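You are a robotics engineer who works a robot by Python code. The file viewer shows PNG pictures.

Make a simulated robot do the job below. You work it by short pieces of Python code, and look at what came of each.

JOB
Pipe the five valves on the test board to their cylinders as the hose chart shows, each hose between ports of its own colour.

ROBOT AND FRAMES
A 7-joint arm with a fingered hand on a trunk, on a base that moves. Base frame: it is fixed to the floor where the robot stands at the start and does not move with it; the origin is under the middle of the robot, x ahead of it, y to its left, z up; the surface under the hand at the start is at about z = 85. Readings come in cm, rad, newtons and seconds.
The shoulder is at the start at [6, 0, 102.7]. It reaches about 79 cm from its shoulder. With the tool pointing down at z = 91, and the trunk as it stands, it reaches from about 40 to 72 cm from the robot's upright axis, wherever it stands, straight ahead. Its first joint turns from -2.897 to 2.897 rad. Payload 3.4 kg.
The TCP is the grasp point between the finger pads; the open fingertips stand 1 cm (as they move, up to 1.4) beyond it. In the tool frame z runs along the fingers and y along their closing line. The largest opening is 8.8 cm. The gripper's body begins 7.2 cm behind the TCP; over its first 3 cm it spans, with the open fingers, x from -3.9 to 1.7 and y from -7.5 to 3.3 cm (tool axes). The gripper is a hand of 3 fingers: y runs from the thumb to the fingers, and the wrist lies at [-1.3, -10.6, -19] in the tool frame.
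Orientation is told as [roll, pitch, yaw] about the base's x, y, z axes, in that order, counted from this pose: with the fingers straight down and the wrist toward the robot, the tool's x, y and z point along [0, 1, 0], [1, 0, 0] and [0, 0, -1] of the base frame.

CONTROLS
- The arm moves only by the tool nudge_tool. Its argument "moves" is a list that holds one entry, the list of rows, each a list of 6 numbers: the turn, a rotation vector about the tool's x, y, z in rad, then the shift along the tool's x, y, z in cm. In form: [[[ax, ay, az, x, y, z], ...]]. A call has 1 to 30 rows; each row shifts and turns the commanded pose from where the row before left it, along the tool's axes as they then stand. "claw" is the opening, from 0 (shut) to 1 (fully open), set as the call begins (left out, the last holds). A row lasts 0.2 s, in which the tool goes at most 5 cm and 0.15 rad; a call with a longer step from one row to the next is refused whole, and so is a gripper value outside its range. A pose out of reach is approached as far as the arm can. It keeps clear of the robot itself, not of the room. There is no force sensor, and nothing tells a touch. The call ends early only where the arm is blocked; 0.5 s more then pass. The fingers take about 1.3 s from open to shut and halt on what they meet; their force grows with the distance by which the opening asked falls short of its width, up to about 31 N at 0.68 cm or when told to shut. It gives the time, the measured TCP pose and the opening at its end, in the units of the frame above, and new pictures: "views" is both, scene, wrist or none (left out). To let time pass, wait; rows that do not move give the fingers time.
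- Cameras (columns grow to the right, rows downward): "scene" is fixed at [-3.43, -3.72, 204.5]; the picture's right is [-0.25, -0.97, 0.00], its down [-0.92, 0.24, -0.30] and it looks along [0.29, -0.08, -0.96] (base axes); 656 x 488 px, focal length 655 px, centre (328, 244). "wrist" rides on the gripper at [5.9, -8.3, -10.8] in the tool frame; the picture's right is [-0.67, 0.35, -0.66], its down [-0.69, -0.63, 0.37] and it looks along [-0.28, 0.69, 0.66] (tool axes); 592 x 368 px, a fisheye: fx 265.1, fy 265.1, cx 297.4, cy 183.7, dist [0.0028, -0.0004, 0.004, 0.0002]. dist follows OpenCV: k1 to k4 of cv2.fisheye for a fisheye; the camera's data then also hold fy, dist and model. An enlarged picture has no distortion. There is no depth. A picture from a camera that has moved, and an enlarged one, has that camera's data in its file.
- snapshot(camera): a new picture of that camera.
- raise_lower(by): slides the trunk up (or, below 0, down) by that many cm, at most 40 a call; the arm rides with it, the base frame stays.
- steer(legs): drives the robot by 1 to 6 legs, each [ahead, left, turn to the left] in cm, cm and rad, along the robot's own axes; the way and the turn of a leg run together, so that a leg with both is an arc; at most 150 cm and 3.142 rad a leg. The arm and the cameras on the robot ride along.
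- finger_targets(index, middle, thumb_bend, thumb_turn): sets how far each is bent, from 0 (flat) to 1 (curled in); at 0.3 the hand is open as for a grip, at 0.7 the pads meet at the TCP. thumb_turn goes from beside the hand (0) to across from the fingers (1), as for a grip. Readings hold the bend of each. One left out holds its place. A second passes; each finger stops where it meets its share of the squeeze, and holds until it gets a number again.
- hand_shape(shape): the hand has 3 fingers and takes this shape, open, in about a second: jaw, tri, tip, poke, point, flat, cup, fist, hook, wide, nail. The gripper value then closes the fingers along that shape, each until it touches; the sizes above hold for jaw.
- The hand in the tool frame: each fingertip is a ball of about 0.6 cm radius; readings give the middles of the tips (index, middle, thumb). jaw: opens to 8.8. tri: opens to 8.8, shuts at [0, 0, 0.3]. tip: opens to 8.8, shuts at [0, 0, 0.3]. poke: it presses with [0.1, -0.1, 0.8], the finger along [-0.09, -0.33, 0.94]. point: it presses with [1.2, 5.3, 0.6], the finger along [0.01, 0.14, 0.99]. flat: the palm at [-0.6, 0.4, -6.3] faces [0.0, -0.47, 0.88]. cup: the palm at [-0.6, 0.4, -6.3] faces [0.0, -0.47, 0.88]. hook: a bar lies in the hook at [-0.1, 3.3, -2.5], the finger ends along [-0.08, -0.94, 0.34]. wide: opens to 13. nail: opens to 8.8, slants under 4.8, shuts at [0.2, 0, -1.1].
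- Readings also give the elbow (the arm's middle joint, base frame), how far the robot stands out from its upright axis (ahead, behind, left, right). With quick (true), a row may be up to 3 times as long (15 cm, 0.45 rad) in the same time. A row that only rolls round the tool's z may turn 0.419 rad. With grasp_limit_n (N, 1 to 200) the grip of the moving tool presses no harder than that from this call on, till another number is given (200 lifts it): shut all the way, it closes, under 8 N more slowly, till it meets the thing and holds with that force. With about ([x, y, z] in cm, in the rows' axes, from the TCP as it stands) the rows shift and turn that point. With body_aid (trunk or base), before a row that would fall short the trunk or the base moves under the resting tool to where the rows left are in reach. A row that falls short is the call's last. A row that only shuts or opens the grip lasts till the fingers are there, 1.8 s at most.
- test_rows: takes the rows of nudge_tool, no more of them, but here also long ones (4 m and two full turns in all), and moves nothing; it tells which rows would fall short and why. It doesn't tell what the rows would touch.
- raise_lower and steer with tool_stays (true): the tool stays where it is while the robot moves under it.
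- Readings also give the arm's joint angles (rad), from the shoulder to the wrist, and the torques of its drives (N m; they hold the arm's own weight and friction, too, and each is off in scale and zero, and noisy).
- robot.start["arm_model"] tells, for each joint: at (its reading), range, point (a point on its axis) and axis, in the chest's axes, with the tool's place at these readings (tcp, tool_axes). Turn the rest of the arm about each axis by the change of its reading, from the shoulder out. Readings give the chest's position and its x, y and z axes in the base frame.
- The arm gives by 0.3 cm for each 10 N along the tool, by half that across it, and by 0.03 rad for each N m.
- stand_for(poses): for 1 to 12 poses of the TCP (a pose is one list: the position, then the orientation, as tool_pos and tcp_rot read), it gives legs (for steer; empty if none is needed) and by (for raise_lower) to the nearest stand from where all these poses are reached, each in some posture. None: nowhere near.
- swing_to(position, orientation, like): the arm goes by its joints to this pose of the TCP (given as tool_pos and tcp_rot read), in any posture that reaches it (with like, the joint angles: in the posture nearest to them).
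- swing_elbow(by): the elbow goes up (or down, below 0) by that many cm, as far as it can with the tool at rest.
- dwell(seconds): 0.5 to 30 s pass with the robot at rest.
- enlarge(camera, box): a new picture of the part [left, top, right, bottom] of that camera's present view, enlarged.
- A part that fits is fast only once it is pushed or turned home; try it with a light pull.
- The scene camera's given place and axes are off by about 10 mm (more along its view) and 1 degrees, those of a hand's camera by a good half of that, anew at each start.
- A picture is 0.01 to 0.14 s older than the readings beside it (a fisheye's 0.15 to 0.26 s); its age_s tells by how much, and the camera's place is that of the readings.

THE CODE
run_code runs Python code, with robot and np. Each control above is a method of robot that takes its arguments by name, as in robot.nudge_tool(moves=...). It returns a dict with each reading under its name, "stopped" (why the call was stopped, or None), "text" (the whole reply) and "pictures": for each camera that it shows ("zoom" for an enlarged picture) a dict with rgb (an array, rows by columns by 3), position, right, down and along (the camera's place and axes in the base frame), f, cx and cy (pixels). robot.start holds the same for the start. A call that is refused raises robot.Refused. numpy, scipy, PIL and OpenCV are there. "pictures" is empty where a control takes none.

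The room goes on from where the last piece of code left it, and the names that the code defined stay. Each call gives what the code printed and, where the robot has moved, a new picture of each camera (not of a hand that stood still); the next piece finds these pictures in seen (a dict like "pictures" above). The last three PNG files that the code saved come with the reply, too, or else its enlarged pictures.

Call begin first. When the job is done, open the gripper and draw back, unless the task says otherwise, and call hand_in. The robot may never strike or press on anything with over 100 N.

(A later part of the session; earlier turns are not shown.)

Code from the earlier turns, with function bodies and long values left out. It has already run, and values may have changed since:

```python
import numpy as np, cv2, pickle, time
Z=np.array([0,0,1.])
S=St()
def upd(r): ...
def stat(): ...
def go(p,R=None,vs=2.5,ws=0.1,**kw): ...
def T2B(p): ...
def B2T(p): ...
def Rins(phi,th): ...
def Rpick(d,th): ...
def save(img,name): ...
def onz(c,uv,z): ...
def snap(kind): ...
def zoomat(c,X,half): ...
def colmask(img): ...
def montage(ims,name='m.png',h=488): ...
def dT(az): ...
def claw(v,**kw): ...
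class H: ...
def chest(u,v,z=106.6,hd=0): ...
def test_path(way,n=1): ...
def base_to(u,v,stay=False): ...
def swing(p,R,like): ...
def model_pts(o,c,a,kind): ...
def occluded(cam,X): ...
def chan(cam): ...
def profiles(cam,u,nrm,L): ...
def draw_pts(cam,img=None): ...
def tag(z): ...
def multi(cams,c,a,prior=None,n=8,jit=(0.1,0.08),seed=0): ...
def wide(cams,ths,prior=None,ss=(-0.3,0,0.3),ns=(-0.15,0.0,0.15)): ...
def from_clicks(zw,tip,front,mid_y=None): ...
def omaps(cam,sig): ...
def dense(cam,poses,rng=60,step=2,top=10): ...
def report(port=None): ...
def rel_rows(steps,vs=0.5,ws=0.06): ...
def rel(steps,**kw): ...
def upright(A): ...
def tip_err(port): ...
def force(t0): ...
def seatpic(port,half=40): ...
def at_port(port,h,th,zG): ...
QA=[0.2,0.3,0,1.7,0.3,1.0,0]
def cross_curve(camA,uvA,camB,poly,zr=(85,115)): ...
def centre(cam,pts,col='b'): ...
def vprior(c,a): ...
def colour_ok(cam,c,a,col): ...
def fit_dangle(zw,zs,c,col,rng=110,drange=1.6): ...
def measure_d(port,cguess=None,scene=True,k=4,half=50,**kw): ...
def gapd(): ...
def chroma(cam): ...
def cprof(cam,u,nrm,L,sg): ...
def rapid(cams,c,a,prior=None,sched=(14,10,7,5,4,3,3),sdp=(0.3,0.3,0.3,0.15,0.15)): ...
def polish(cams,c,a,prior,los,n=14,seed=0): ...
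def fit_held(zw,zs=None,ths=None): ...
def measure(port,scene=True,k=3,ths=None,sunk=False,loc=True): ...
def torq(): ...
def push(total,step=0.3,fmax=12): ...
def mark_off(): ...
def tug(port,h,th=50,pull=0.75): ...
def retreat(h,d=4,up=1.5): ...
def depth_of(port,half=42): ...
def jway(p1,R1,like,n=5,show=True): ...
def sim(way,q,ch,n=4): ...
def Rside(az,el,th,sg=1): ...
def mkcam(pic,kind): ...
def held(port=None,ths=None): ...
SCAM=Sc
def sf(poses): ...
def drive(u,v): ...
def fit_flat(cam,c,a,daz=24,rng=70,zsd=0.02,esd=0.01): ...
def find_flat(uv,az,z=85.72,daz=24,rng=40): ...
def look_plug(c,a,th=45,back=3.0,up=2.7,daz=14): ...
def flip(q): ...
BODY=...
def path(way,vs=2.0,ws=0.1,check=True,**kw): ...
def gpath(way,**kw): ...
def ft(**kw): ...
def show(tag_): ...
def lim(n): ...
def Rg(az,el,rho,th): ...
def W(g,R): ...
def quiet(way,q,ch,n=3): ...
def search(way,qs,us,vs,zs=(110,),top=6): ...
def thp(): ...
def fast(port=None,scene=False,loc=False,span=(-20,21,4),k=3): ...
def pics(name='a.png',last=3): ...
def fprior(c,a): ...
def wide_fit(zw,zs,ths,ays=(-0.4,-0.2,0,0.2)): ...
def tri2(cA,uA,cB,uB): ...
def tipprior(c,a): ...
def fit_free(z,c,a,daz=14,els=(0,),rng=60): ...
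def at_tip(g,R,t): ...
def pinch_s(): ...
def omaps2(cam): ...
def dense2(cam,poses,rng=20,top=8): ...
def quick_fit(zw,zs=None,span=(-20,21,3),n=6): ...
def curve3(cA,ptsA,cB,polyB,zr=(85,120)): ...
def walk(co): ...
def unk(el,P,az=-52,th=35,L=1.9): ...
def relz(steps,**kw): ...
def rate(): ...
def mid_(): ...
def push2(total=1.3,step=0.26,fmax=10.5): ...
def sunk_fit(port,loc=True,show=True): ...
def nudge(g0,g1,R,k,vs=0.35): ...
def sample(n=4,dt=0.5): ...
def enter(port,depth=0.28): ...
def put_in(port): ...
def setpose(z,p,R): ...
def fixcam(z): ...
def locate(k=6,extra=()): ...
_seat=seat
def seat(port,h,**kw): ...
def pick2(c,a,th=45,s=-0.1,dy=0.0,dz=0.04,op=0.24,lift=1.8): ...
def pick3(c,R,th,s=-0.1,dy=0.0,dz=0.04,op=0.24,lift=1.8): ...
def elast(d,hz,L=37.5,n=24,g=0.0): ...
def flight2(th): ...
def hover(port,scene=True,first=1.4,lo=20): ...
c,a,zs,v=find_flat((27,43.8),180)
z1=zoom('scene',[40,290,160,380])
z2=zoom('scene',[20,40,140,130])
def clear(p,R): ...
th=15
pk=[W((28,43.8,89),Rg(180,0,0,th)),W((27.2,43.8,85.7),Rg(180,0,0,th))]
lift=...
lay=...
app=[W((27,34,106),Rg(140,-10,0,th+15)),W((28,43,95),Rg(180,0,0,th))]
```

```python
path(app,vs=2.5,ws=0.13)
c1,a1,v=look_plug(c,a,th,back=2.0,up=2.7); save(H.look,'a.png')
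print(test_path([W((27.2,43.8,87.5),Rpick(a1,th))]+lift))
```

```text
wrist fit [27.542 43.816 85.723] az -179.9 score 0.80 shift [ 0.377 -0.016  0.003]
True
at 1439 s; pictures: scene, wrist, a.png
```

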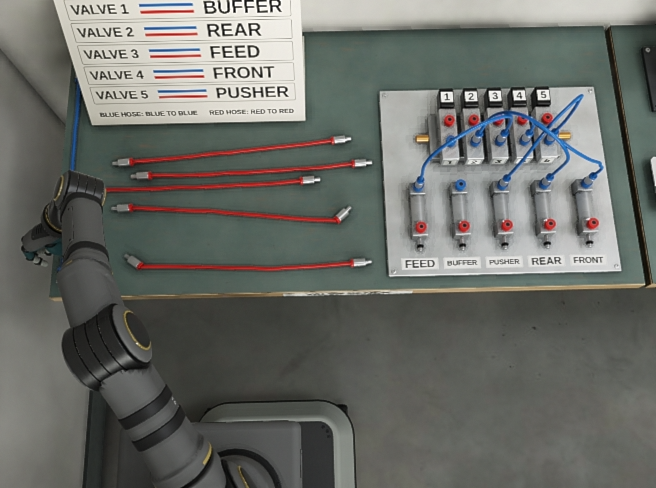

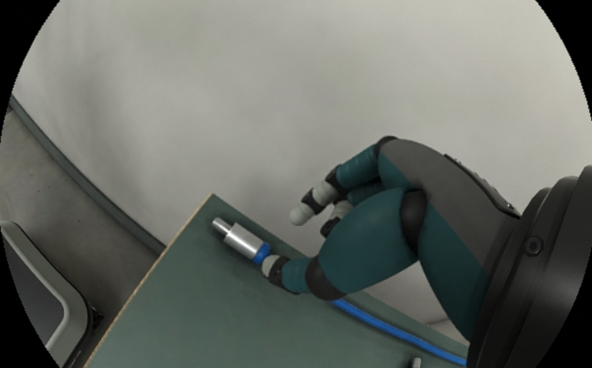

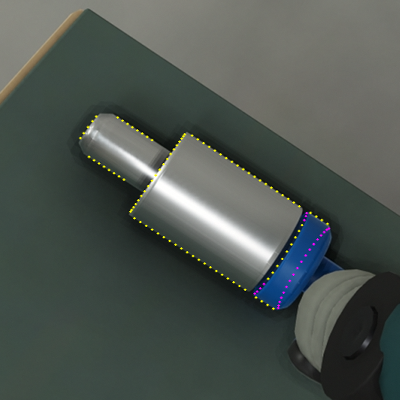

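```python
lift=[W((30,43,93),Rg(180,18,8,th)),W((32,43,103),Rg(180,42,38,th)),W((35,43.3,116),Rg(180,62,68,th)),W((37,43,127),Rg(172,78,80,th)),W((35,41,134),Rg(90,82,0,th))]
H.shots=[]
if pick2(c1,a1,th):
    path(lift[:3],vs=1.8,ws=0.11,check=False); print('gap %.2f'%gapd())
    if gapd()>1.7:
        fast(span=(-24,25,4)); pinch_s(); pics(last=1)
```

```text
pick err [0.21 0.15 0.12] tip gaps 2.19 2.19 2.15 mid [0.005 0.015 0.375]
gap 2.10
t1450 score 0.61/0.00 th 10.4 ay 0.30 c [0.503 0.207 0.108] dtip 0.00 axis [-0.179  0.043  0.983]
pinch at s -0.30, plug outward by -0.21, gap 2.10
at 1450 s; pictures: scene, wrist, a.png
```

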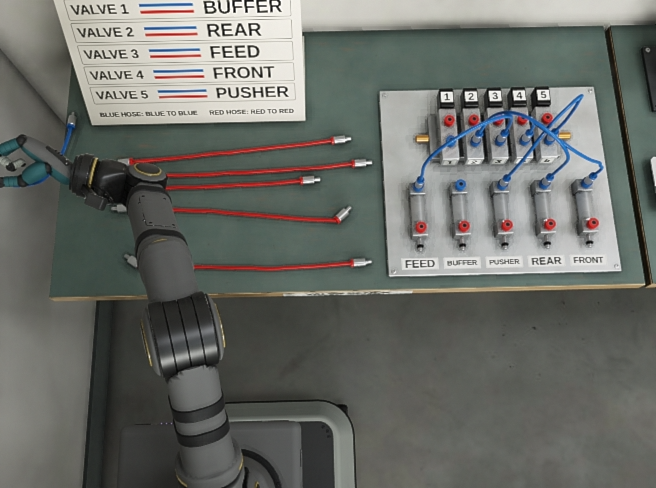

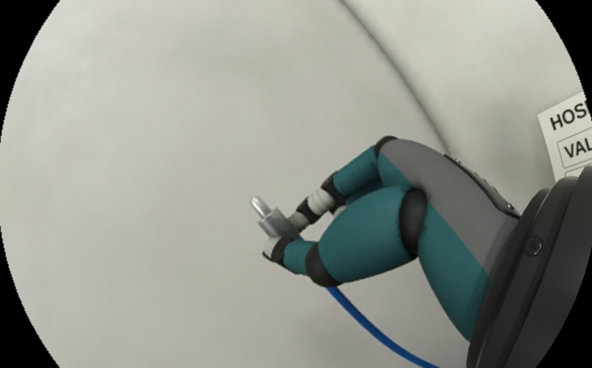

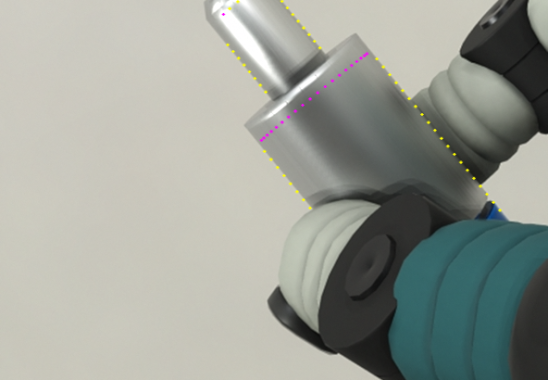

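```python
lift2=[W((38,43,126),Rg(175,72,80,th)),W((37,40,133.5),Rg(90,82,0,th))]
path(lift2,vs=1.5,ws=0.11,check=False); print('gap %.2f'%gapd())
fast(span=(-24,25,4)); pinch_s(); pics(last=1)
```

```text
gap 2.04
t1454 score 0.66/0.00 th 13.8 ay 0.05 c [0.439 0.117 0.155] dtip 0.00 axis [0.051 0.118 0.992]
pinch at s -0.34, plug outward by -0.16, gap 2.04
at 1455 s; pictures: scene, wrist, a.png
```

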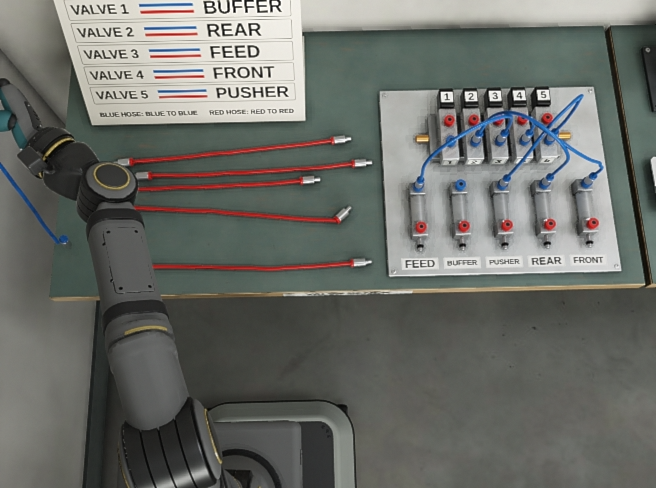

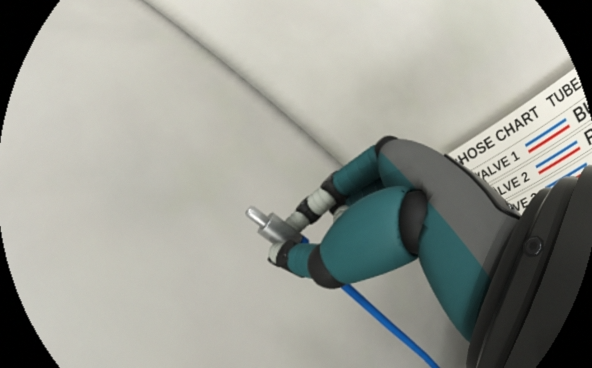

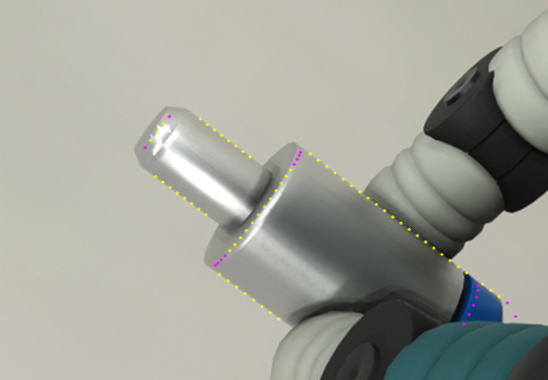

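```python
Rh=Rg(90,84,0,th)
path([W((33.5,20,133.5),Rh)],vs=1.2); print('gap %.2f'%gapd())
base_to(-20,-3,stay=True); print('gap %.2f'%gapd(),B2T(S.p),B2T(S.cp))
lay=[W((33,-6,133),Rh),W((33,-5,127),Rg(90,82,0,th)),W((33,6,120),Rg(90,70,0,th)),W((33,19,109),Rg(90,55,0,th)),W((33,31,96),Rg(90,30,0,th)),W((33.6,38,86.6),Rg(90,0,0,th))]
q=sim(lay,S.q,(S.cp,S.cR)); print(test_path(lay))
```

```text
gap 2.04
gap 2.04 [ 33.572  19.818 133.32 ] [-19.903  -2.983 110.13 ]
[ 33.     -6.26  132.918] q [ 0.551  0.32   0.012  1.524  1.719  1.497 -0.191] err 0.00 elbow [ -4.046  -8.984 133.791] wrist [ 22.416 -24.808 128.698]
[ 33.     -5.263 126.927] q [ 0.588  0.355  0.079  1.653  1.692  1.48  -0.376] err 0.00 elbow [ -3.477  -9.606 133.38 ] wrist [ 22.415 -23.947 123.357]
[ 33.      5.728 119.984] q [ 0.45   0.256  0.194  1.898  1.689  1.185 -0.651] err 0.00 elbow [ -4.676  -6.712 134.497] wrist [ 22.414 -13.29  120.378]
[ 33.     18.733 109.055] q [ 0.216  0.354  0.346  2.009  1.905  0.749 -1.068] err 0.00 elbow [ -1.815  -4.477 133.466] wrist [ 22.414   0.465 114.362]
[33.    30.781 96.163] q [-0.359  0.62   0.162  1.793  2.465  0.261 -1.681] err 0.01 elbow [  2.732   3.76  129.373] wrist [ 22.419  16.466 108.7  ]
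[33.6   37.891 86.85 ] q [-0.72   1.015  0.059  1.209  2.266 -0.399 -1.587] err 0.01 elbow [  4.02   12.897 120.985] wrist [ 23.012  31.761 104.864]
True
at 1466 s; pictures: scene, wrist
```

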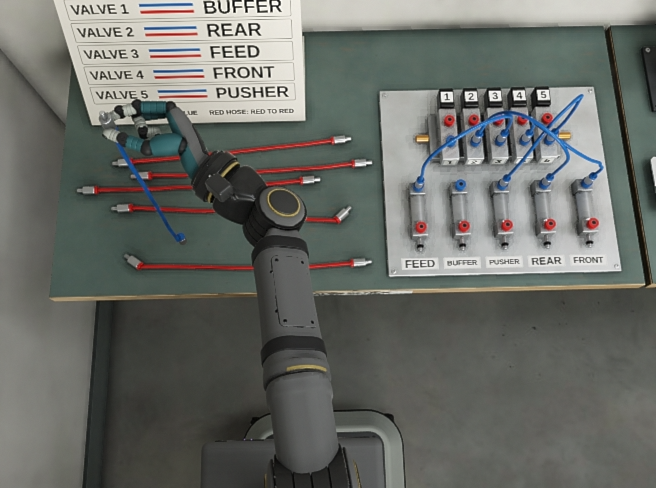

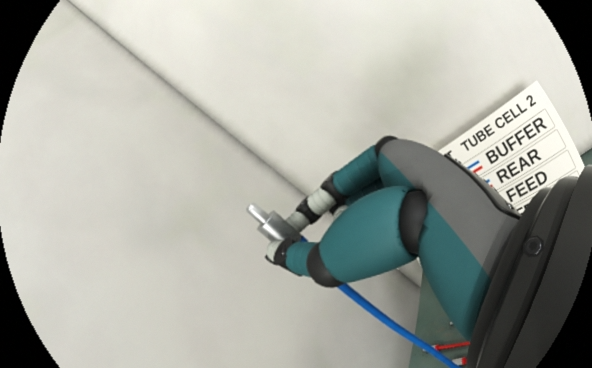

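```python
path(lay[:1],vs=1.0,check=False); upd(robot.dwell(seconds=2))
def low():
    z=zoomat(SCAM,T2B([33,-6,90]),70); m=colmask(z['rgb'],H.col); return z
ims=[]
for k in range(3):
    ims.append(zoomat(SCAM,T2B([33,-6,92]),70)['rgb']); upd(robot.dwell(seconds=0.5))
montage(ims,'a.png',330)
```

```text
at 1479 s; pictures: scene, wrist, a.png
```

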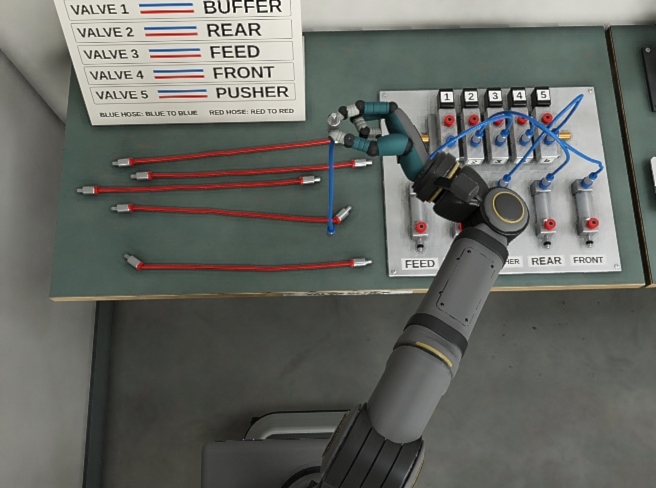

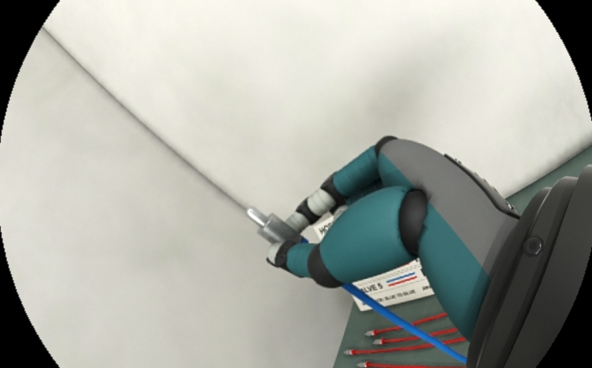

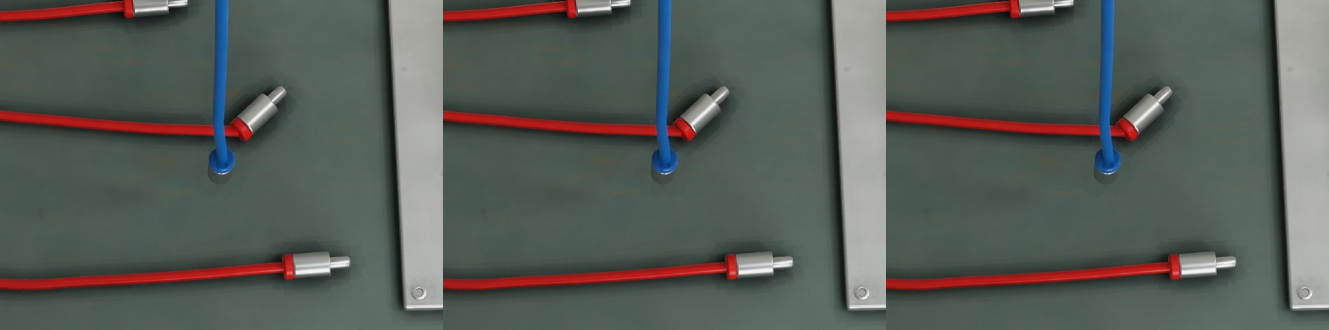

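```python
path([W((32.8,-5.5,130),Rh),W((32.8,-2,127.5),Rg(90,82,0,th))],vs=0.7,check=False)
path(lay[2:4],vs=1.4,check=False); print('gap %.2f'%gapd())
```

```text
gap 2.00
at 1487 s; pictures: scene, wrist
```

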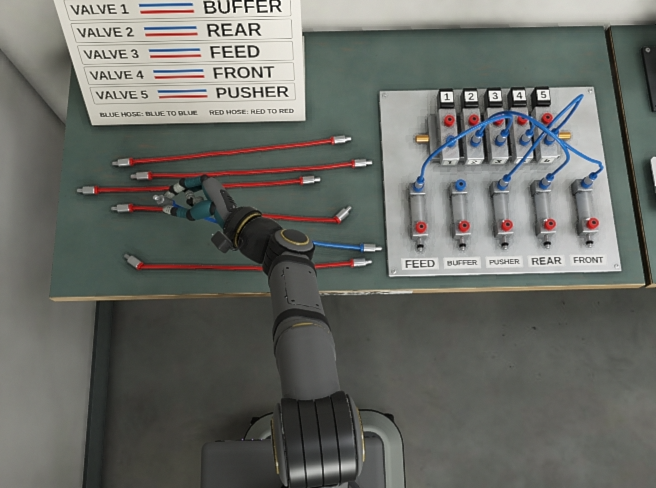

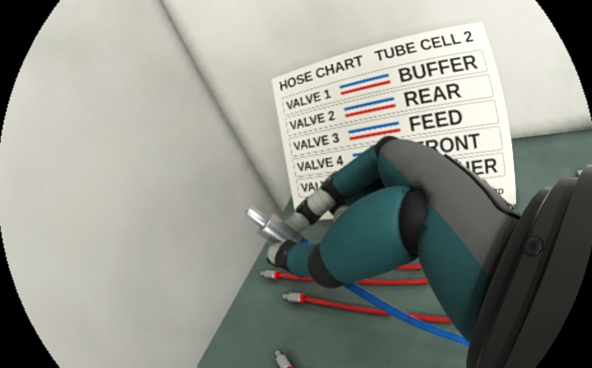

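```python
path([W((33.8,31,96),Rg(90,30,0,th)),W((34.2,38.5,87.5),Rg(90,4,0,th)),W((34.2,39,85.95),Rg(90,0,0,th))],vs=1.4,check=False); print('gap %.2f'%gapd())
claw(0.28,grasp_limit_n=200); go(S.p+Z*5,S.R,vs=1.0)
path([W((30,30,104),Rg(90,0,0,th+10))],vs=2.5)
sc=snap('scene'); c,a,zs,v=find_flat((32,-3.5),-92); save(H.find,'a.png')
```

```text
gap 1.95
plug [32.655 -3.492 85.72 ] az -89.9 score 0.03
at 1497 s; pictures: scene, wrist, a.png
```

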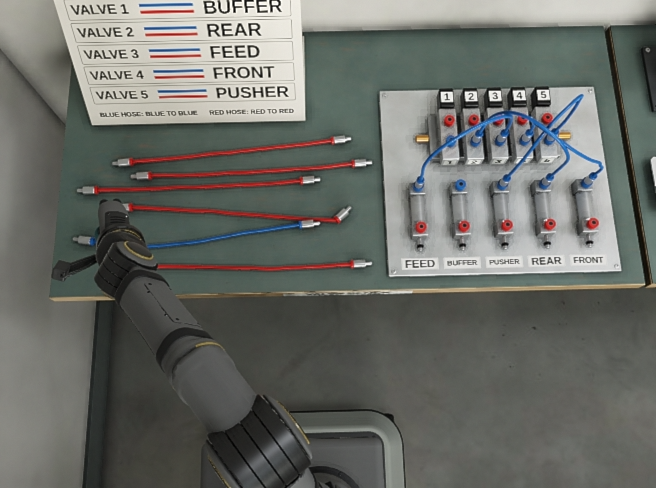

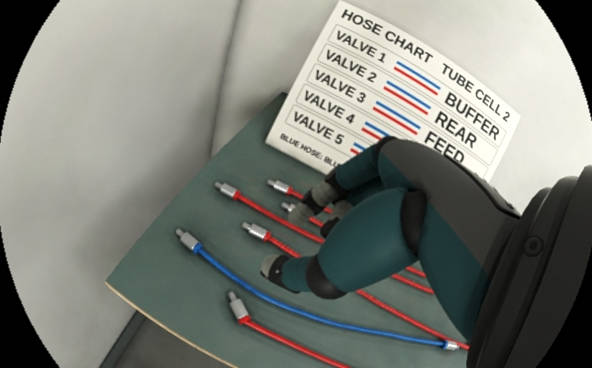

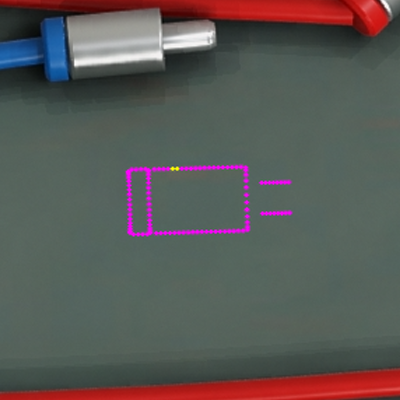

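```python
drive(-32,0); go(S.p+Z*6,S.R)
th=50
swing(T2B([14,0,104]),Rpick(dT(-90),th),[-0.1,0.8,0.1,1.4,-0.6,1.9,-2.4])
sc=snap('scene'); c,a,zs,v=find_flat((36.3,-2),-88)
z=zoomat(sc,T2B([36,0,85.4]),80); save(z['rgb'],'a.png')
```

```text
swing q [-0.747  1.089 -0.923  1.052  0.023  2.014 -2.972] elbow [ -6.606  13.967 120.31 ]
plug [36.39  -1.712 85.72 ] az -85.7 score 0.52
at 1504 s; pictures: scene, wrist, a.png
```

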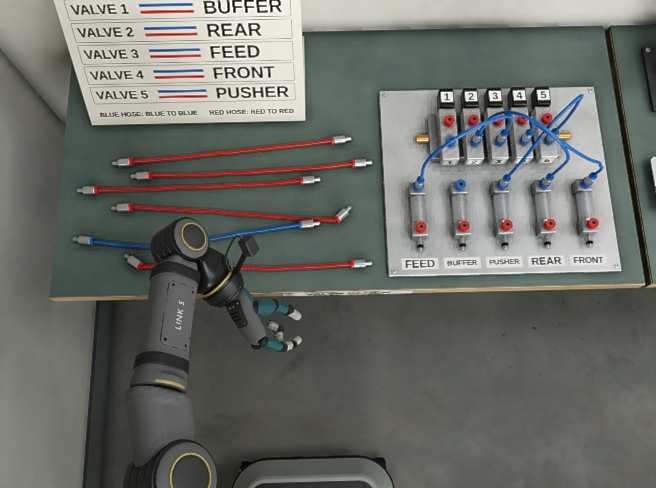

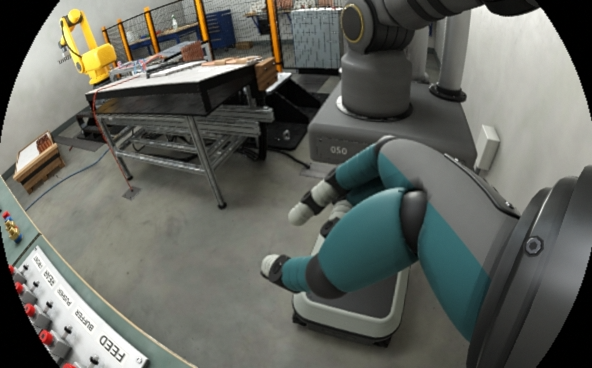

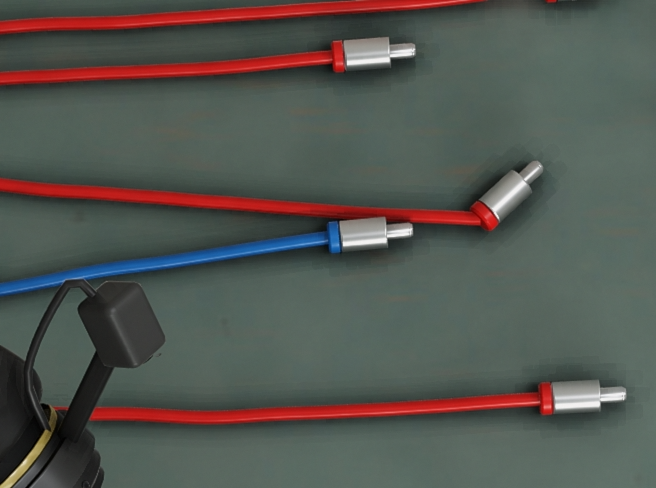

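```python
Rn=Rg(-90,0,-20,35)
swing(T2B([14,3,102]),Rn,[0.0,0.6,0.15,1.6,-0.6,1.3,-2.2])
print([np.round(B2T(onz(z,uv,85.35)),2).tolist() for uv in [(220,201),(220,252),(260,204),(260,246)]])
way=[at_tip((36.7,4,95),Rn,S.tips[0]),at_tip((36.7,4,85.68),Rn,S.tips[0]),at_tip((40,3,85.68),Rn,S.tips[0])]
q=sim(way+[W((36.4,1,89),Rpick(dT(-86),50)),W((36.4,-1.7,85.7),Rpick(dT(-86),50))],S.q,chest(-13,3,110)); print([round(clear(*w),1) for w in way])
```

```text
swing q [-0.138  0.623  0.264  1.396 -0.45   1.684 -2.375] elbow [ -8.329   3.291 129.21 ]
[[38.28, 4.97, 85.35], [35.81, 4.97, 85.35], [38.09, 3.12, 85.35], [36.05, 3.13, 85.35]]
[38.272  4.161 95.855] q [-0.11   0.899  0.252  1.137 -0.531  1.657 -2.418] err 0.00 elbow [ 15.29    6.271 123.623] wrist [ 43.147  16.082 113.408]
[38.272  4.161 86.535] q [-0.105  1.092  0.264  1.118 -0.583  1.508 -2.343] err 0.00 elbow [ 17.479   6.425 119.069] wrist [ 43.148  16.082 104.088]
[41.572  3.161 86.535] q [-0.104  1.243  0.275  0.83  -0.622  1.618 -2.437] err 0.00 elbow [ 18.546   6.544 115.284] wrist [ 46.445  15.081 104.089]
[36.384  1.232 89.143] q [-0.198  1.333  0.164  0.767 -0.678  1.967 -2.539] err 0.01 elbow [ 18.551   8.631 112.86 ] wrist [ 45.864  17.283 100.382]
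[36.384 -1.468 85.843] q [-0.173  1.394  0.107  0.761 -0.663  1.886 -2.561] err 0.01 elbow [ 18.845   7.818 111.251] wrist [45.865 14.584 97.082]
[9, 9, 9]
at 1506 s; pictures: scene, wrist
```

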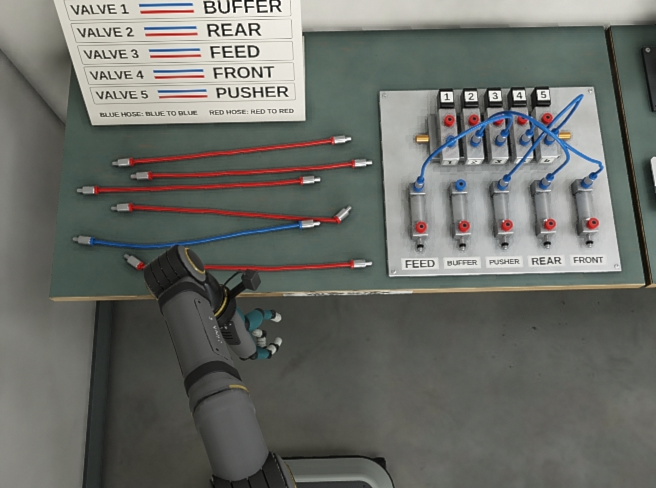

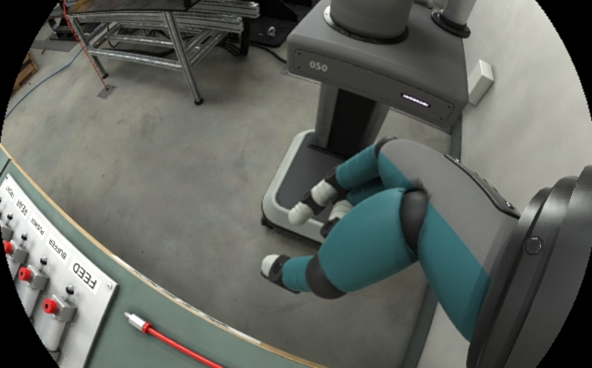

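```python
drive(-12,3); print(B2T(S.p))
path([at_tip((37.3,5.5,90),Rn,S.tips[0])],vs=2.2)
nudge((37.3,5.5,85.68),(40.6,4.5,85.68),Rn,0)
path([W((36,6,93),Rpick(dT(-86),45))],vs=2)
c,a,zs,v=find_flat((36.4,-1.7),-86)
th=48
c1,a1,v=look_plug(c,a,th); save(H.look,'a.png')
```

```text
[ 34.044   6.151 102.09 ]
plug [36.716 -1.684 85.72 ] az -85.0 score 0.56
wrist fit [36.707 -1.795 85.721] az -85.6 score 0.90 shift [-0.009 -0.111  0.001]
at 1519 s; pictures: scene, wrist, a.png
```

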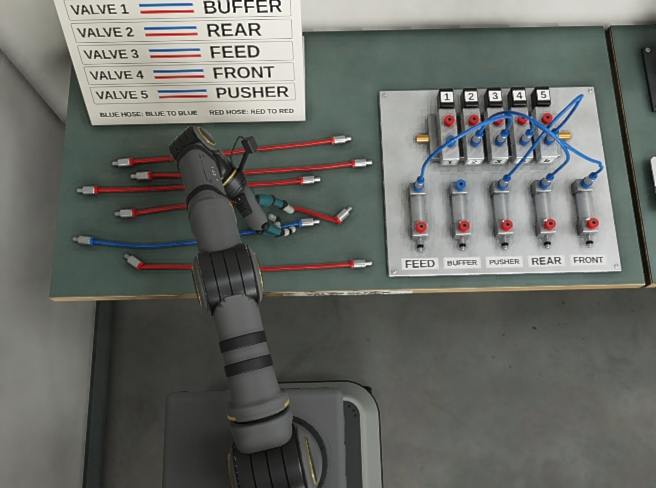

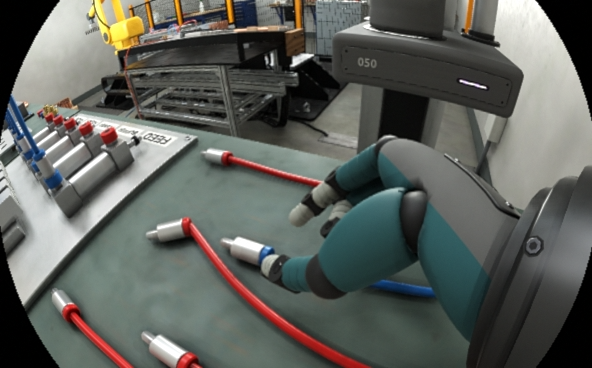

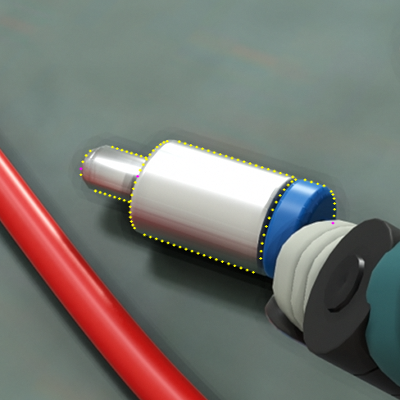

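```python
Wc=snap('wrist'); print([np.round(B2T(onz(Wc,uv,85.32)),2).tolist() for uv in [(196,236),(215,265),(232,285),(255,306),(290,330)]])
wayA=[W((34.5,-6,91),Rg(-90,-15,-48,th)),W((32,-16,97.5),Rg(-88,-42,-98,th))]
q=sim(wayA,S.q,(S.cp,S.cR))
wayB=[W((32,-24,97.5),Rg(-88,-42,-98,th)),W((34.5,-30,96.5),Rg(-80,-75,-105,th)),W((41,-30.1,95),Rins(-10,th+8)),W((41.9,-30.1,92.2),Rins(-5,62))]
q=sim(wayB,q,chest(-14,-5,110))
```

```text
[[37.21, -6.57, 85.32], [38.58, -3.56, 85.32], [39.3, -1.59, 85.32], [39.87, 0.51, 85.32], [40.31, 3.1, 85.32]]
[34.388 -5.806 91.156] q [ 0.099  0.51   0.158  1.917 -0.621  0.845 -2.068] err 0.00 elbow [  9.759   2.049 131.264] wrist [ 32.732   4.561 110.227]
[ 31.844 -15.822  97.637] q [ 1.718  0.25   1.238  2.358  0.425  0.094 -2.994] err 0.02 elbow [ -3.779  -4.842 135.162] wrist [ 18.559 -11.081 114.217]
[ 31.844 -23.822  97.637] q [ 1.549  0.293  1.117  2.287 -0.065  0.098 -2.491] err 0.01 elbow [ -4.642 -13.943 134.516] wrist [ 18.55  -19.091 114.214]
[ 34.34 -29.93  96.71] q [ 1.713  1.036  1.259  1.751 -0.257  0.708 -2.485] err 0.00 elbow [ -7.951 -28.217 122.383] wrist [ 20.983 -35.399 113.01 ]
[ 40.884 -30.08   95.246] q [ 1.352  1.233  1.182  1.239 -0.262  0.986 -2.197] err 0.00 elbow [  0.6   -28.761 117.403] wrist [ 29.621 -38.844 111.688]
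[ 41.809 -30.092  92.457] q [ 1.176  1.341  1.145  0.958 -0.326  1.196 -2.204] err 0.00 elbow [  4.833 -27.544 114.552] wrist [ 33.117 -39.959 109.809]
at 1519 s; pictures: none, as the robot has not moved
```

```python
wayA=[W((35,-3,92),Rg(-88,-12,-35,th))]
q=sim(wayA,S.q,(S.cp,S.cR))
wayB=[W((33,-11,92),Rg(-88,-12,-35,th)),W((32,-16,96.5),Rg(-88,-30,-80,th)),W((32,-23,97.5),Rg(-88,-48,-100,th)),W((34.5,-30,96.5),Rg(-80,-75,-105,th)),W((41,-30.1,95),Rins(-10,th+8))]
q=sim(wayB,q,chest(-14,-5,110))
```

```text
[34.907 -2.806 92.168] q [ 0.033  0.622  0.202  1.716 -0.579  1.147 -2.206] err 0.00 elbow [ 12.034   3.162 129.389] wrist [ 36.436   8.612 110.64 ]
[ 32.907 -10.806  92.168] q [ 0.069  0.625  0.25   1.714 -0.605  1.163 -2.189] err 0.00 elbow [ 10.022  -5.445 129.19 ] wrist [ 34.434   0.611 110.643]
[ 31.845 -15.821  96.636] q [ 0.4    0.126  0.261  2.276 -0.426  0.304 -2.05 ] err 0.00 elbow [ -1.538  -6.792 135.44 ] wrist [ 21.872  -9.452 114.91 ]
[ 31.845 -22.834  97.651] q [ 1.587  0.294  1.139  2.286  0.481  0.142 -2.961] err 0.02 elbow [ -4.942 -14.028 134.524] wrist [ 18.304 -19.526 114.375]
[ 34.34 -29.93  96.71] q [ 1.65   0.905  1.125  1.751  0.008  0.693 -2.671] err 0.01 elbow [ -6.53  -26.611 124.946] wrist [ 20.982 -35.399 113.012]
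[ 40.884 -30.08   95.246] q [ 1.309  1.152  1.053  1.239 -0.089  0.973 -2.288] err 0.00 elbow [  1.285 -27.918 119.055] wrist [ 29.621 -38.844 111.689]
at 1519 s; pictures: none, as the robot has not moved
```

```python
H.col='b'; H.shots=[]; ok=False
if pick2(c1,a1,th):
    path(wayA,vs=2.4,ws=0.14,check=False); drive(-15,-5); print('gap %.2f'%gapd(),B2T(S.p))
    path(wayB[1:3],vs=2.4,ws=0.14); print('gap %.2f'%gapd())
    fast(); t_=thp()
    if H.v>0.45 and gapd()>1.8:
        path([W((34.5,-30,96.5),Rg(-80,-75,-105,t_)),W((41,-30.1,95),Rins(-8,t_+6))],vs=2.2,ws=0.12,check=False); print('gap %.2f'%gapd())
        fast('c2b',scene=False,loc=True); pinch_s()
        if H.v>0.45 and 32<thp()<70: ok=hover('c2b',scene=False)
    print(ok); pics(last=2)
```

```text
go err [-0.11 -0.44 -0.36] 0.011646301154411514
PICK FAILED [0.076 0.23  0.218] [[ 0.03  1.9   0.39]
 [-0.78 -0.29 -3.97]
 [ 0.22 -1.86  0.17]] 2.0152667317256046 [ 0.2   -0.855  0.24 ] 0.7595393340703298
at 1525 s; pictures: scene, wrist
```

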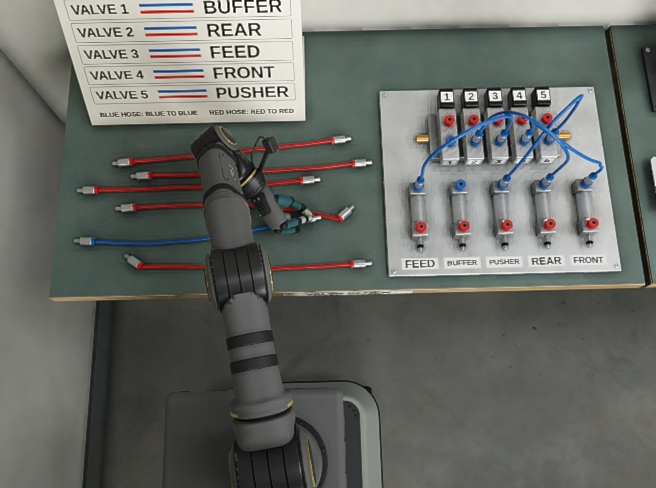

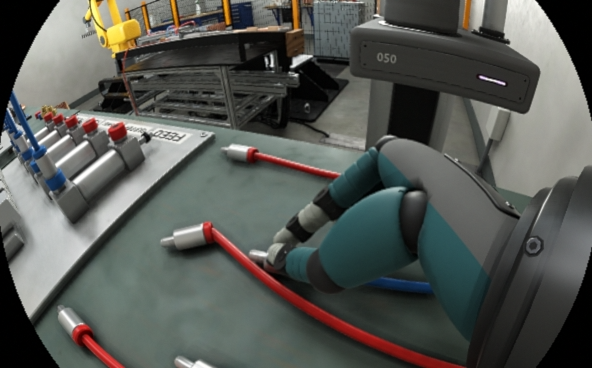

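```python
stat(); claw(0.26,grasp_limit_n=200)
path([W((36,6,93),Rpick(dT(-86),42))],vs=1.5); stat()
c,a,zs,v=find_flat((37.3,-1.7),-86)
z=zoomat(SCAM,T2B([37,-1,85.4]),60); save(z['rgb'],'a.png')
```

```text
t 1525.2 p [35.45 -9.34 87.52] rpy [0.84, -0.01, 3.005] w 0.01 q [-0.154  1.29   0.108  0.899 -0.641  1.848 -2.566] chest [-11.09   5.46 110.05] base [-11.44, 5.78, -0.201]
t 1528.2 p [36.52 -1.32 93.01] rpy [0.728, 0.008, 3.002] w 1.98 q [-0.234  1.162  0.197  0.888 -0.539  1.974 -2.538] chest [-11.1    5.49 110.06] base [-11.43, 5.79, -0.201]
plug [37.391 -1.986 85.72 ] az -81.5 score 0.56
at 1528 s; pictures: scene, wrist, a.png
```

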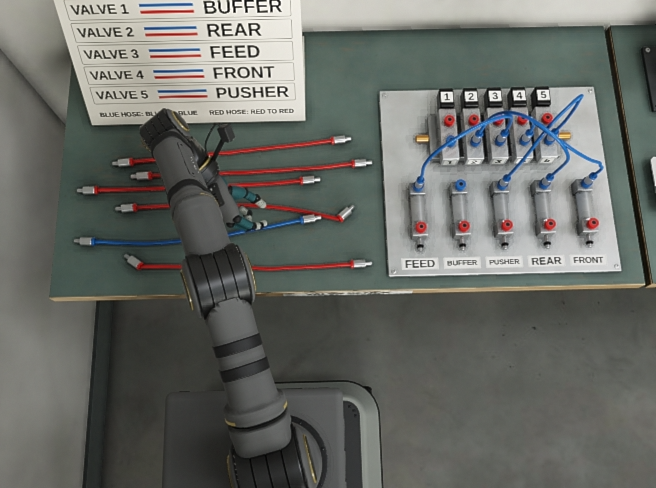

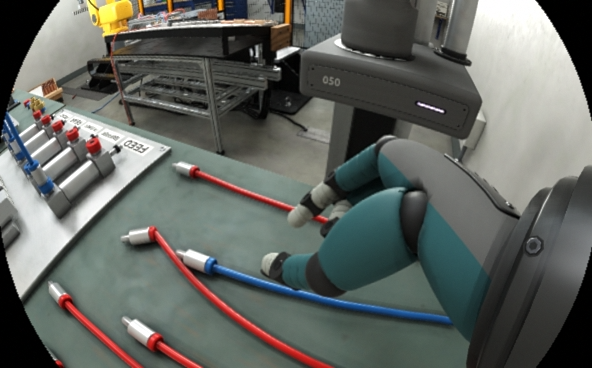

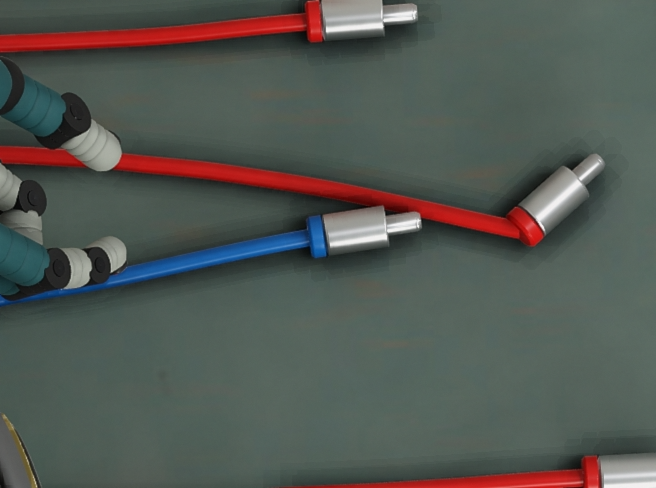

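```python
claw(0.3); Rn=Rg(-90,0,-22,22)
path([at_tip((35.9,-6.0,90),Rn,S.tips[0])],vs=2.2)
nudge((35.9,-6.0,85.68),(41.2,-6.3,85.68),Rn,0)
path([W((36,6,93),Rpick(dT(-86),40))],vs=2)
c,a,zs,v=find_flat((37.4,-2),-82)
z=zoomat(SCAM,T2B([39,-3,85.4]),60); save(z['rgb'],'a.png')
```

```text
plug [36.931 -2.085 85.72 ] az -80.7 score 0.56
at 1540 s; pictures: scene, wrist, a.png
```

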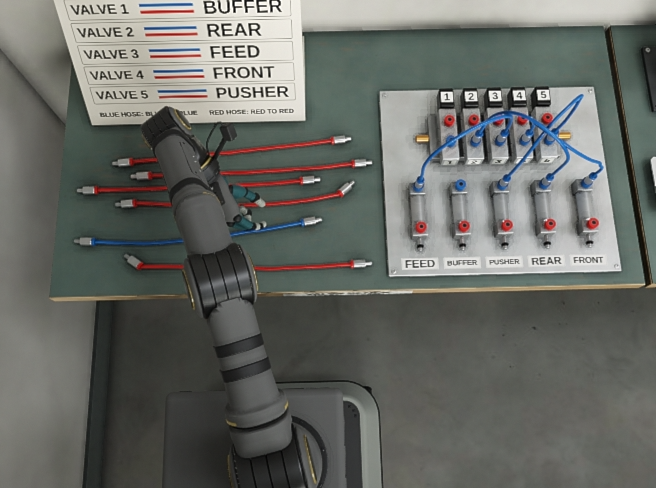

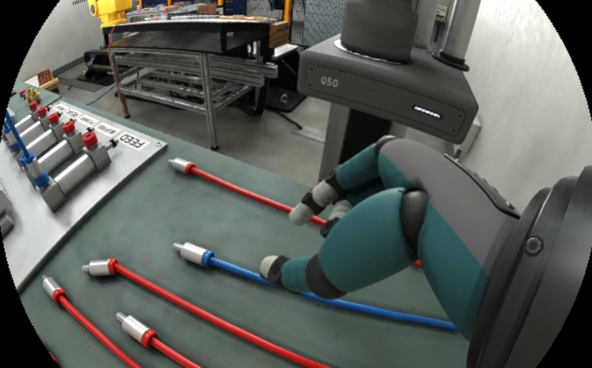

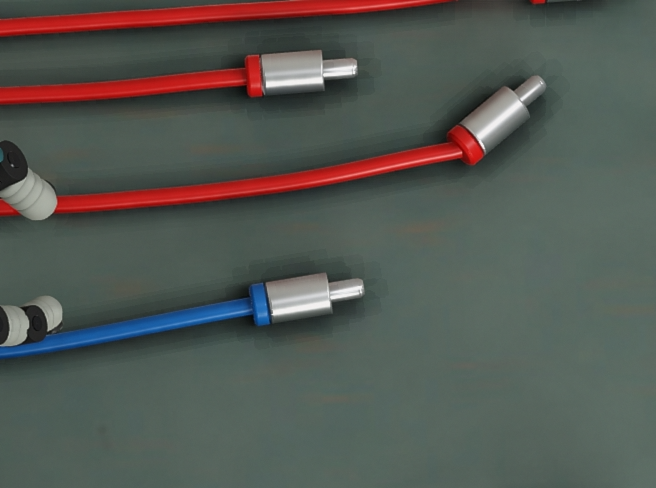

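```python
th=46; claw(0.26)
c1,a1,v=look_plug(c,a,th); print(S.q)
wayA=[W((35,-3,92),Rg(-86,-12,-35,th))]
wayB=[W((32,-16,96.5),Rg(-88,-30,-80,th)),W((32,-23,97.5),Rg(-88,-48,-100,th))]
H.col='b'; H.shots=[]; ok=False
if v>0.6 and pick2(c1,a1,th):
    path(wayA,vs=2.4,ws=0.14,check=False); drive(-15,-5); print('gap %.2f'%gapd(),B2T(S.p))
    path(wayB,vs=2.4,ws=0.14); print('gap %.2f'%gapd())
    fast(); t_=thp()
    if H.v>0.45 and gapd()>1.8:
        path([W((34.5,-30,96.5),Rg(-80,-75,-105,t_)),W((41,-30.1,95),Rins(-8,t_+6))],vs=2.2,ws=0.12,check=False); print('gap %.2f'%gapd())
        fast('c2b',scene=False,loc=True); pinch_s()
        if H.v>0.45 and 32<thp()<70: ok=hover('c2b',scene=False)
    print(ok); pics(last=2)
```

```text
wrist fit [37.03  -2.163 85.716] az -81.5 score 0.79 shift [ 0.099 -0.079 -0.004]
[-0.197  1.201  0.14   1.012 -0.651  1.808 -2.574]
pick err [-0.03  0.02 -0.02] tip gaps 2.33 2.30 2.32 mid [0.015 0.14  0.36 ]
gap 2.32 [ 31.876 -10.751  92.09 ]
gap 2.32
t1552 score 0.67/0.00 th 38.2 ay -0.06 c [0.107 0.108 0.03 ] dtip 0.00 axis [-0.115 -0.691 -0.714]
gap 2.23
  pnp n 4 worst 0.30 true-read [ 0.16 -0.12  0.02]
t1556 score 0.59/0.00 th 56.6 ay -0.11 c [0.051 0.131 0.176] dtip -0.00 axis [ 0.197 -0.141 -0.97 ] tip-port [-0.371 -0.266  2.444]
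   hole shift None gap 2.23
pinch at s 0.06, plug outward by -0.07, gap 2.23
  pnp n 4 worst 0.62 true-read [ 0.17 -0.07  0.09]
t1558 score 0.68/0.00 th 56.3 ay -0.12 c [-0.014  0.15   0.112] dtip 0.00 axis [-0.012 -0.013 -1.   ] tip-port [-0.045 -0.001  1.472]
   hole shift [-0.06  -0.517] gap 2.23
  pnp n 4 worst 0.87 true-read [ 0.11 -0.05  0.08]
t1562 score 0.62/0.00 th 58.4 ay -0.10 c [-0.021  0.143  0.086] dtip 0.00 axis [ 0.025  0.004 -1.   ] tip-port [0.115 0.042 0.618]
   hole shift [-0.708 -0.464] gap 2.23
True
at 1563 s; pictures: scene, wrist, a.png
```

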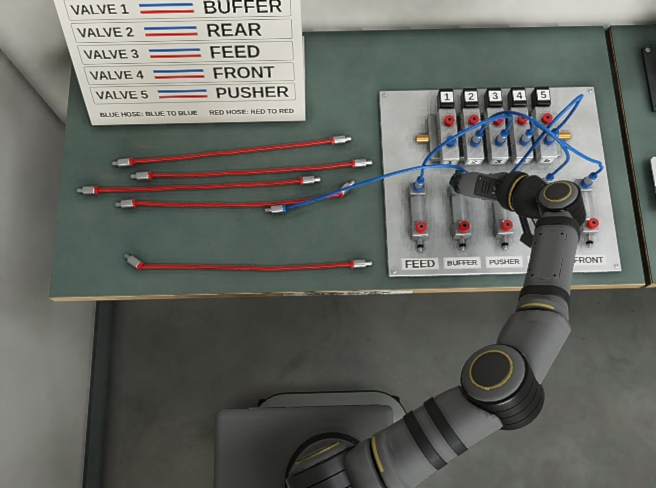

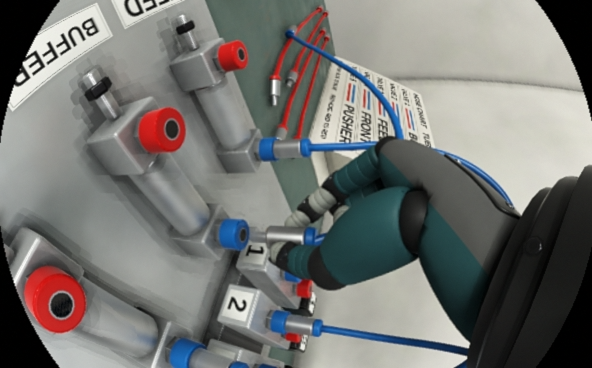

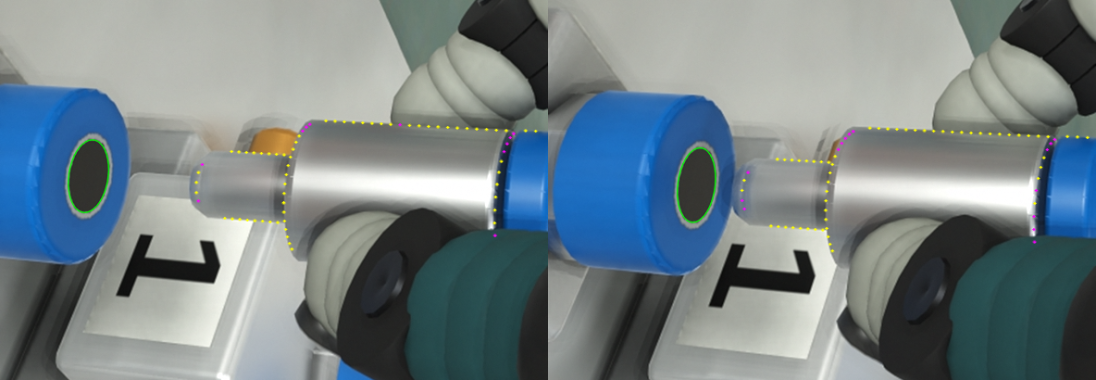

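```python
ok=hover('c2b',scene=False,first=0)
if ok:
    d=put_in('c2b'); print('depth',d)
    if 0.4<d<0.6: push2(total=0.5,step=0.25,fmax=13.5); sunk_fit('c2b'); d=-tip_err('c2b')[2]
pics(last=2)
```

```text
pnp n 4 worst 0.65 true-read [ 0.11 -0.05  0.08]
t1562 score 0.67/0.00 th 57.1 ay -0.12 c [-0.03   0.155  0.123] dtip -0.00 axis [ 0.001 -0.013 -1.   ] tip-port [0.092 0.019 0.594]
   hole shift [-0.362 -1.009] gap 2.23
  pnp n 3 worst 0.43 true-read [ 0.06  0.12 -0.02]
t1568 score 0.66/0.00 th 58.9 ay -0.10 c [-0.018  0.145  0.098] dtip 0.00 axis [ 0.038  0.002 -0.999] tip-port [0.104 0.05  0.393]
   hole shift None gap 2.23
entered, force [-1.3 -0.4 -2.6]
push 0.16/4/0.06 0.48/5/0.18 0.61/6/0.14 0.94/10/0.14 1.08/11/0.24
  pnp n 3 worst 0.03 true-read [ 0.24 -0.05  0.17]
sunk: score 0.64 depth 0.50 tilt [ 0.02 -0.14 -0.99] tip [-0.01 -0.04 -0.5 ] pinch-port [-0.07  0.1   1.31]
pinch at s 0.44, plug outward by -0.01, gap 2.09
depth 0.500774711745791
push 0.11/9/0.06 0.24/12/0.05
  pnp n 3 worst 0.19 true-read [0.12 0.05 0.03]
sunk: score 0.50 depth 0.57 tilt [-0.02 -0.18 -0.98] tip [ 0.03 -0.15 -0.57] pinch-port [-0.29  0.02  0.9 ]
pinch at s 0.78, plug outward by 0.32, gap 1.95
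at 1577 s; pictures: scene, wrist, a.png
```

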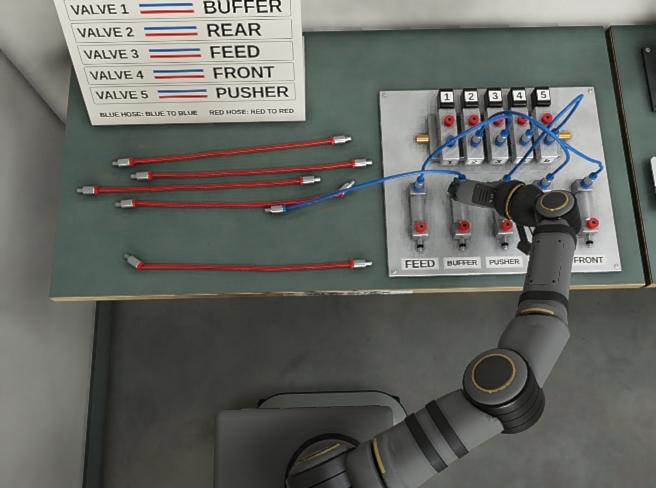

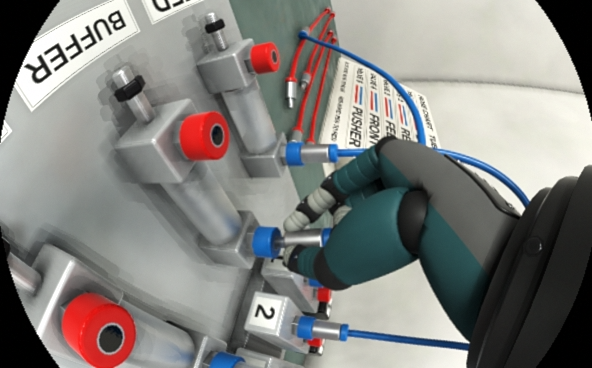

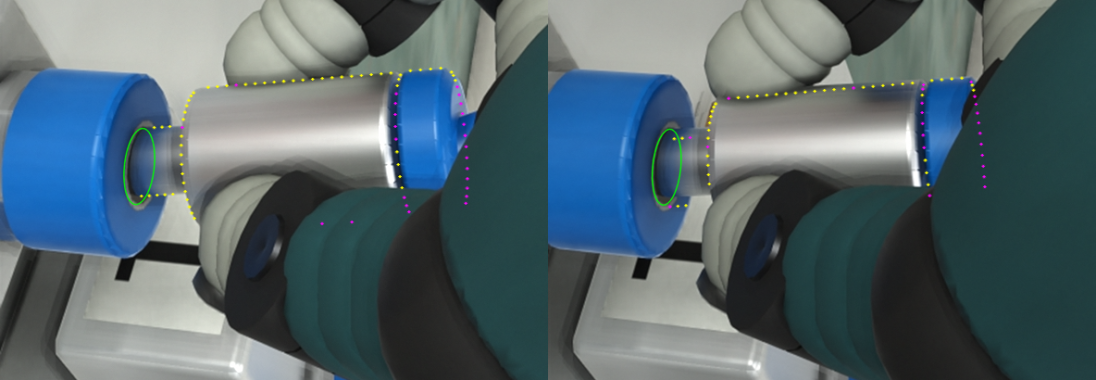

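```python
relz([(T2B([0.12,-0.28,0.0]),np.zeros(3),0.12)]); print(force(H.t0),gapd())
sunk_fit('c2b'); pics(last=1)
```

```text
[  3.326  -3.481 -10.728] 1.950922858546693
  pnp n 3 worst 0.06 true-read [0.2  0.13 0.07]
sunk: score 0.54 depth 0.57 tilt [-0.03 -0.14 -0.99] tip [-0.   -0.1  -0.57] pinch-port [-0.28 -0.03  0.8 ]
pinch at s 0.89, plug outward by 0.29, gap 1.95
at 1578 s; pictures: scene, wrist, a.png
```

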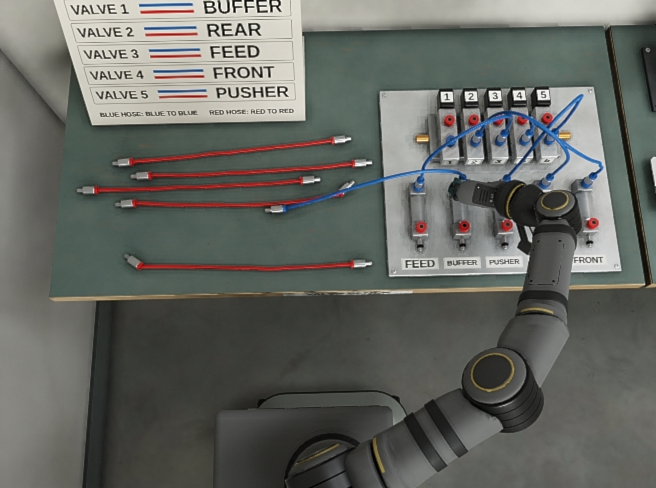

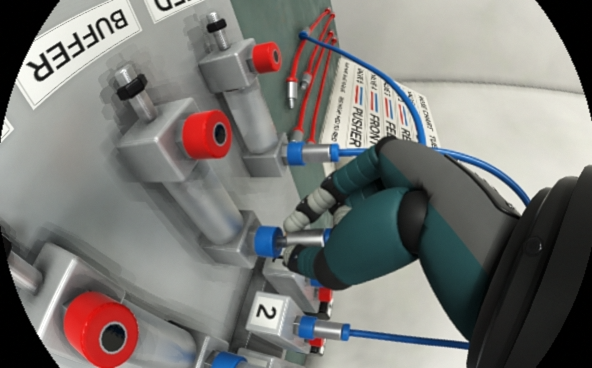

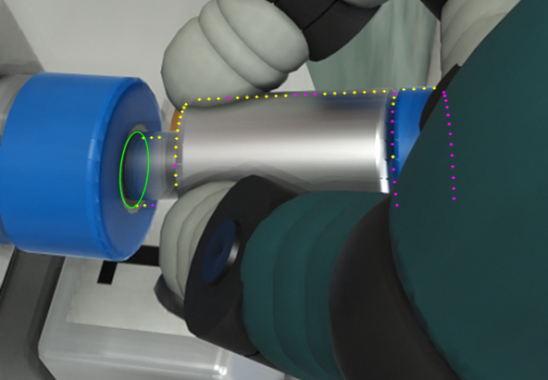

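```python
rel([(Z*0.3,np.zeros(3),0.25)]); claw(0.3,grasp_limit_n=200); go(S.p+Z*1.2,S.R,vs=0.6)
sunk_fit('c2b'); d=-tip_err('c2b')[2]; pics(last=1)
if H.v>0.45 and d>0.4:
    ok=_seat('c2b',0,back=0,depth=d); print(ok); save(H.seat,'b.png')
```

```text
pnp n 3 worst 0.08 true-read [ 0.03  0.1  -0.1 ]
sunk: score 0.49 depth 0.49 tilt [-0.02 -0.08 -1.  ] tip [-0.06 -0.04 -0.49] pinch-port [-0.22 -0.52  1.41]
pinch at s 0.40, plug outward by 0.10, gap 3.90
  pnp n 2 worst 0.03 true-read [0.24 0.06 0.  ]
seat: gap 0.91 0.37/7 0.38/11 0.53/13 0.84/12 1.13/13 1.42/14 1.33/20
  pnp n 3 worst 0.14 true-read [ 0.29 -0.02  0.1 ]
DEPTH c2b 1.12 (score 0.54)
False
at 1593 s; pictures: scene, wrist, a.png, b.png
```

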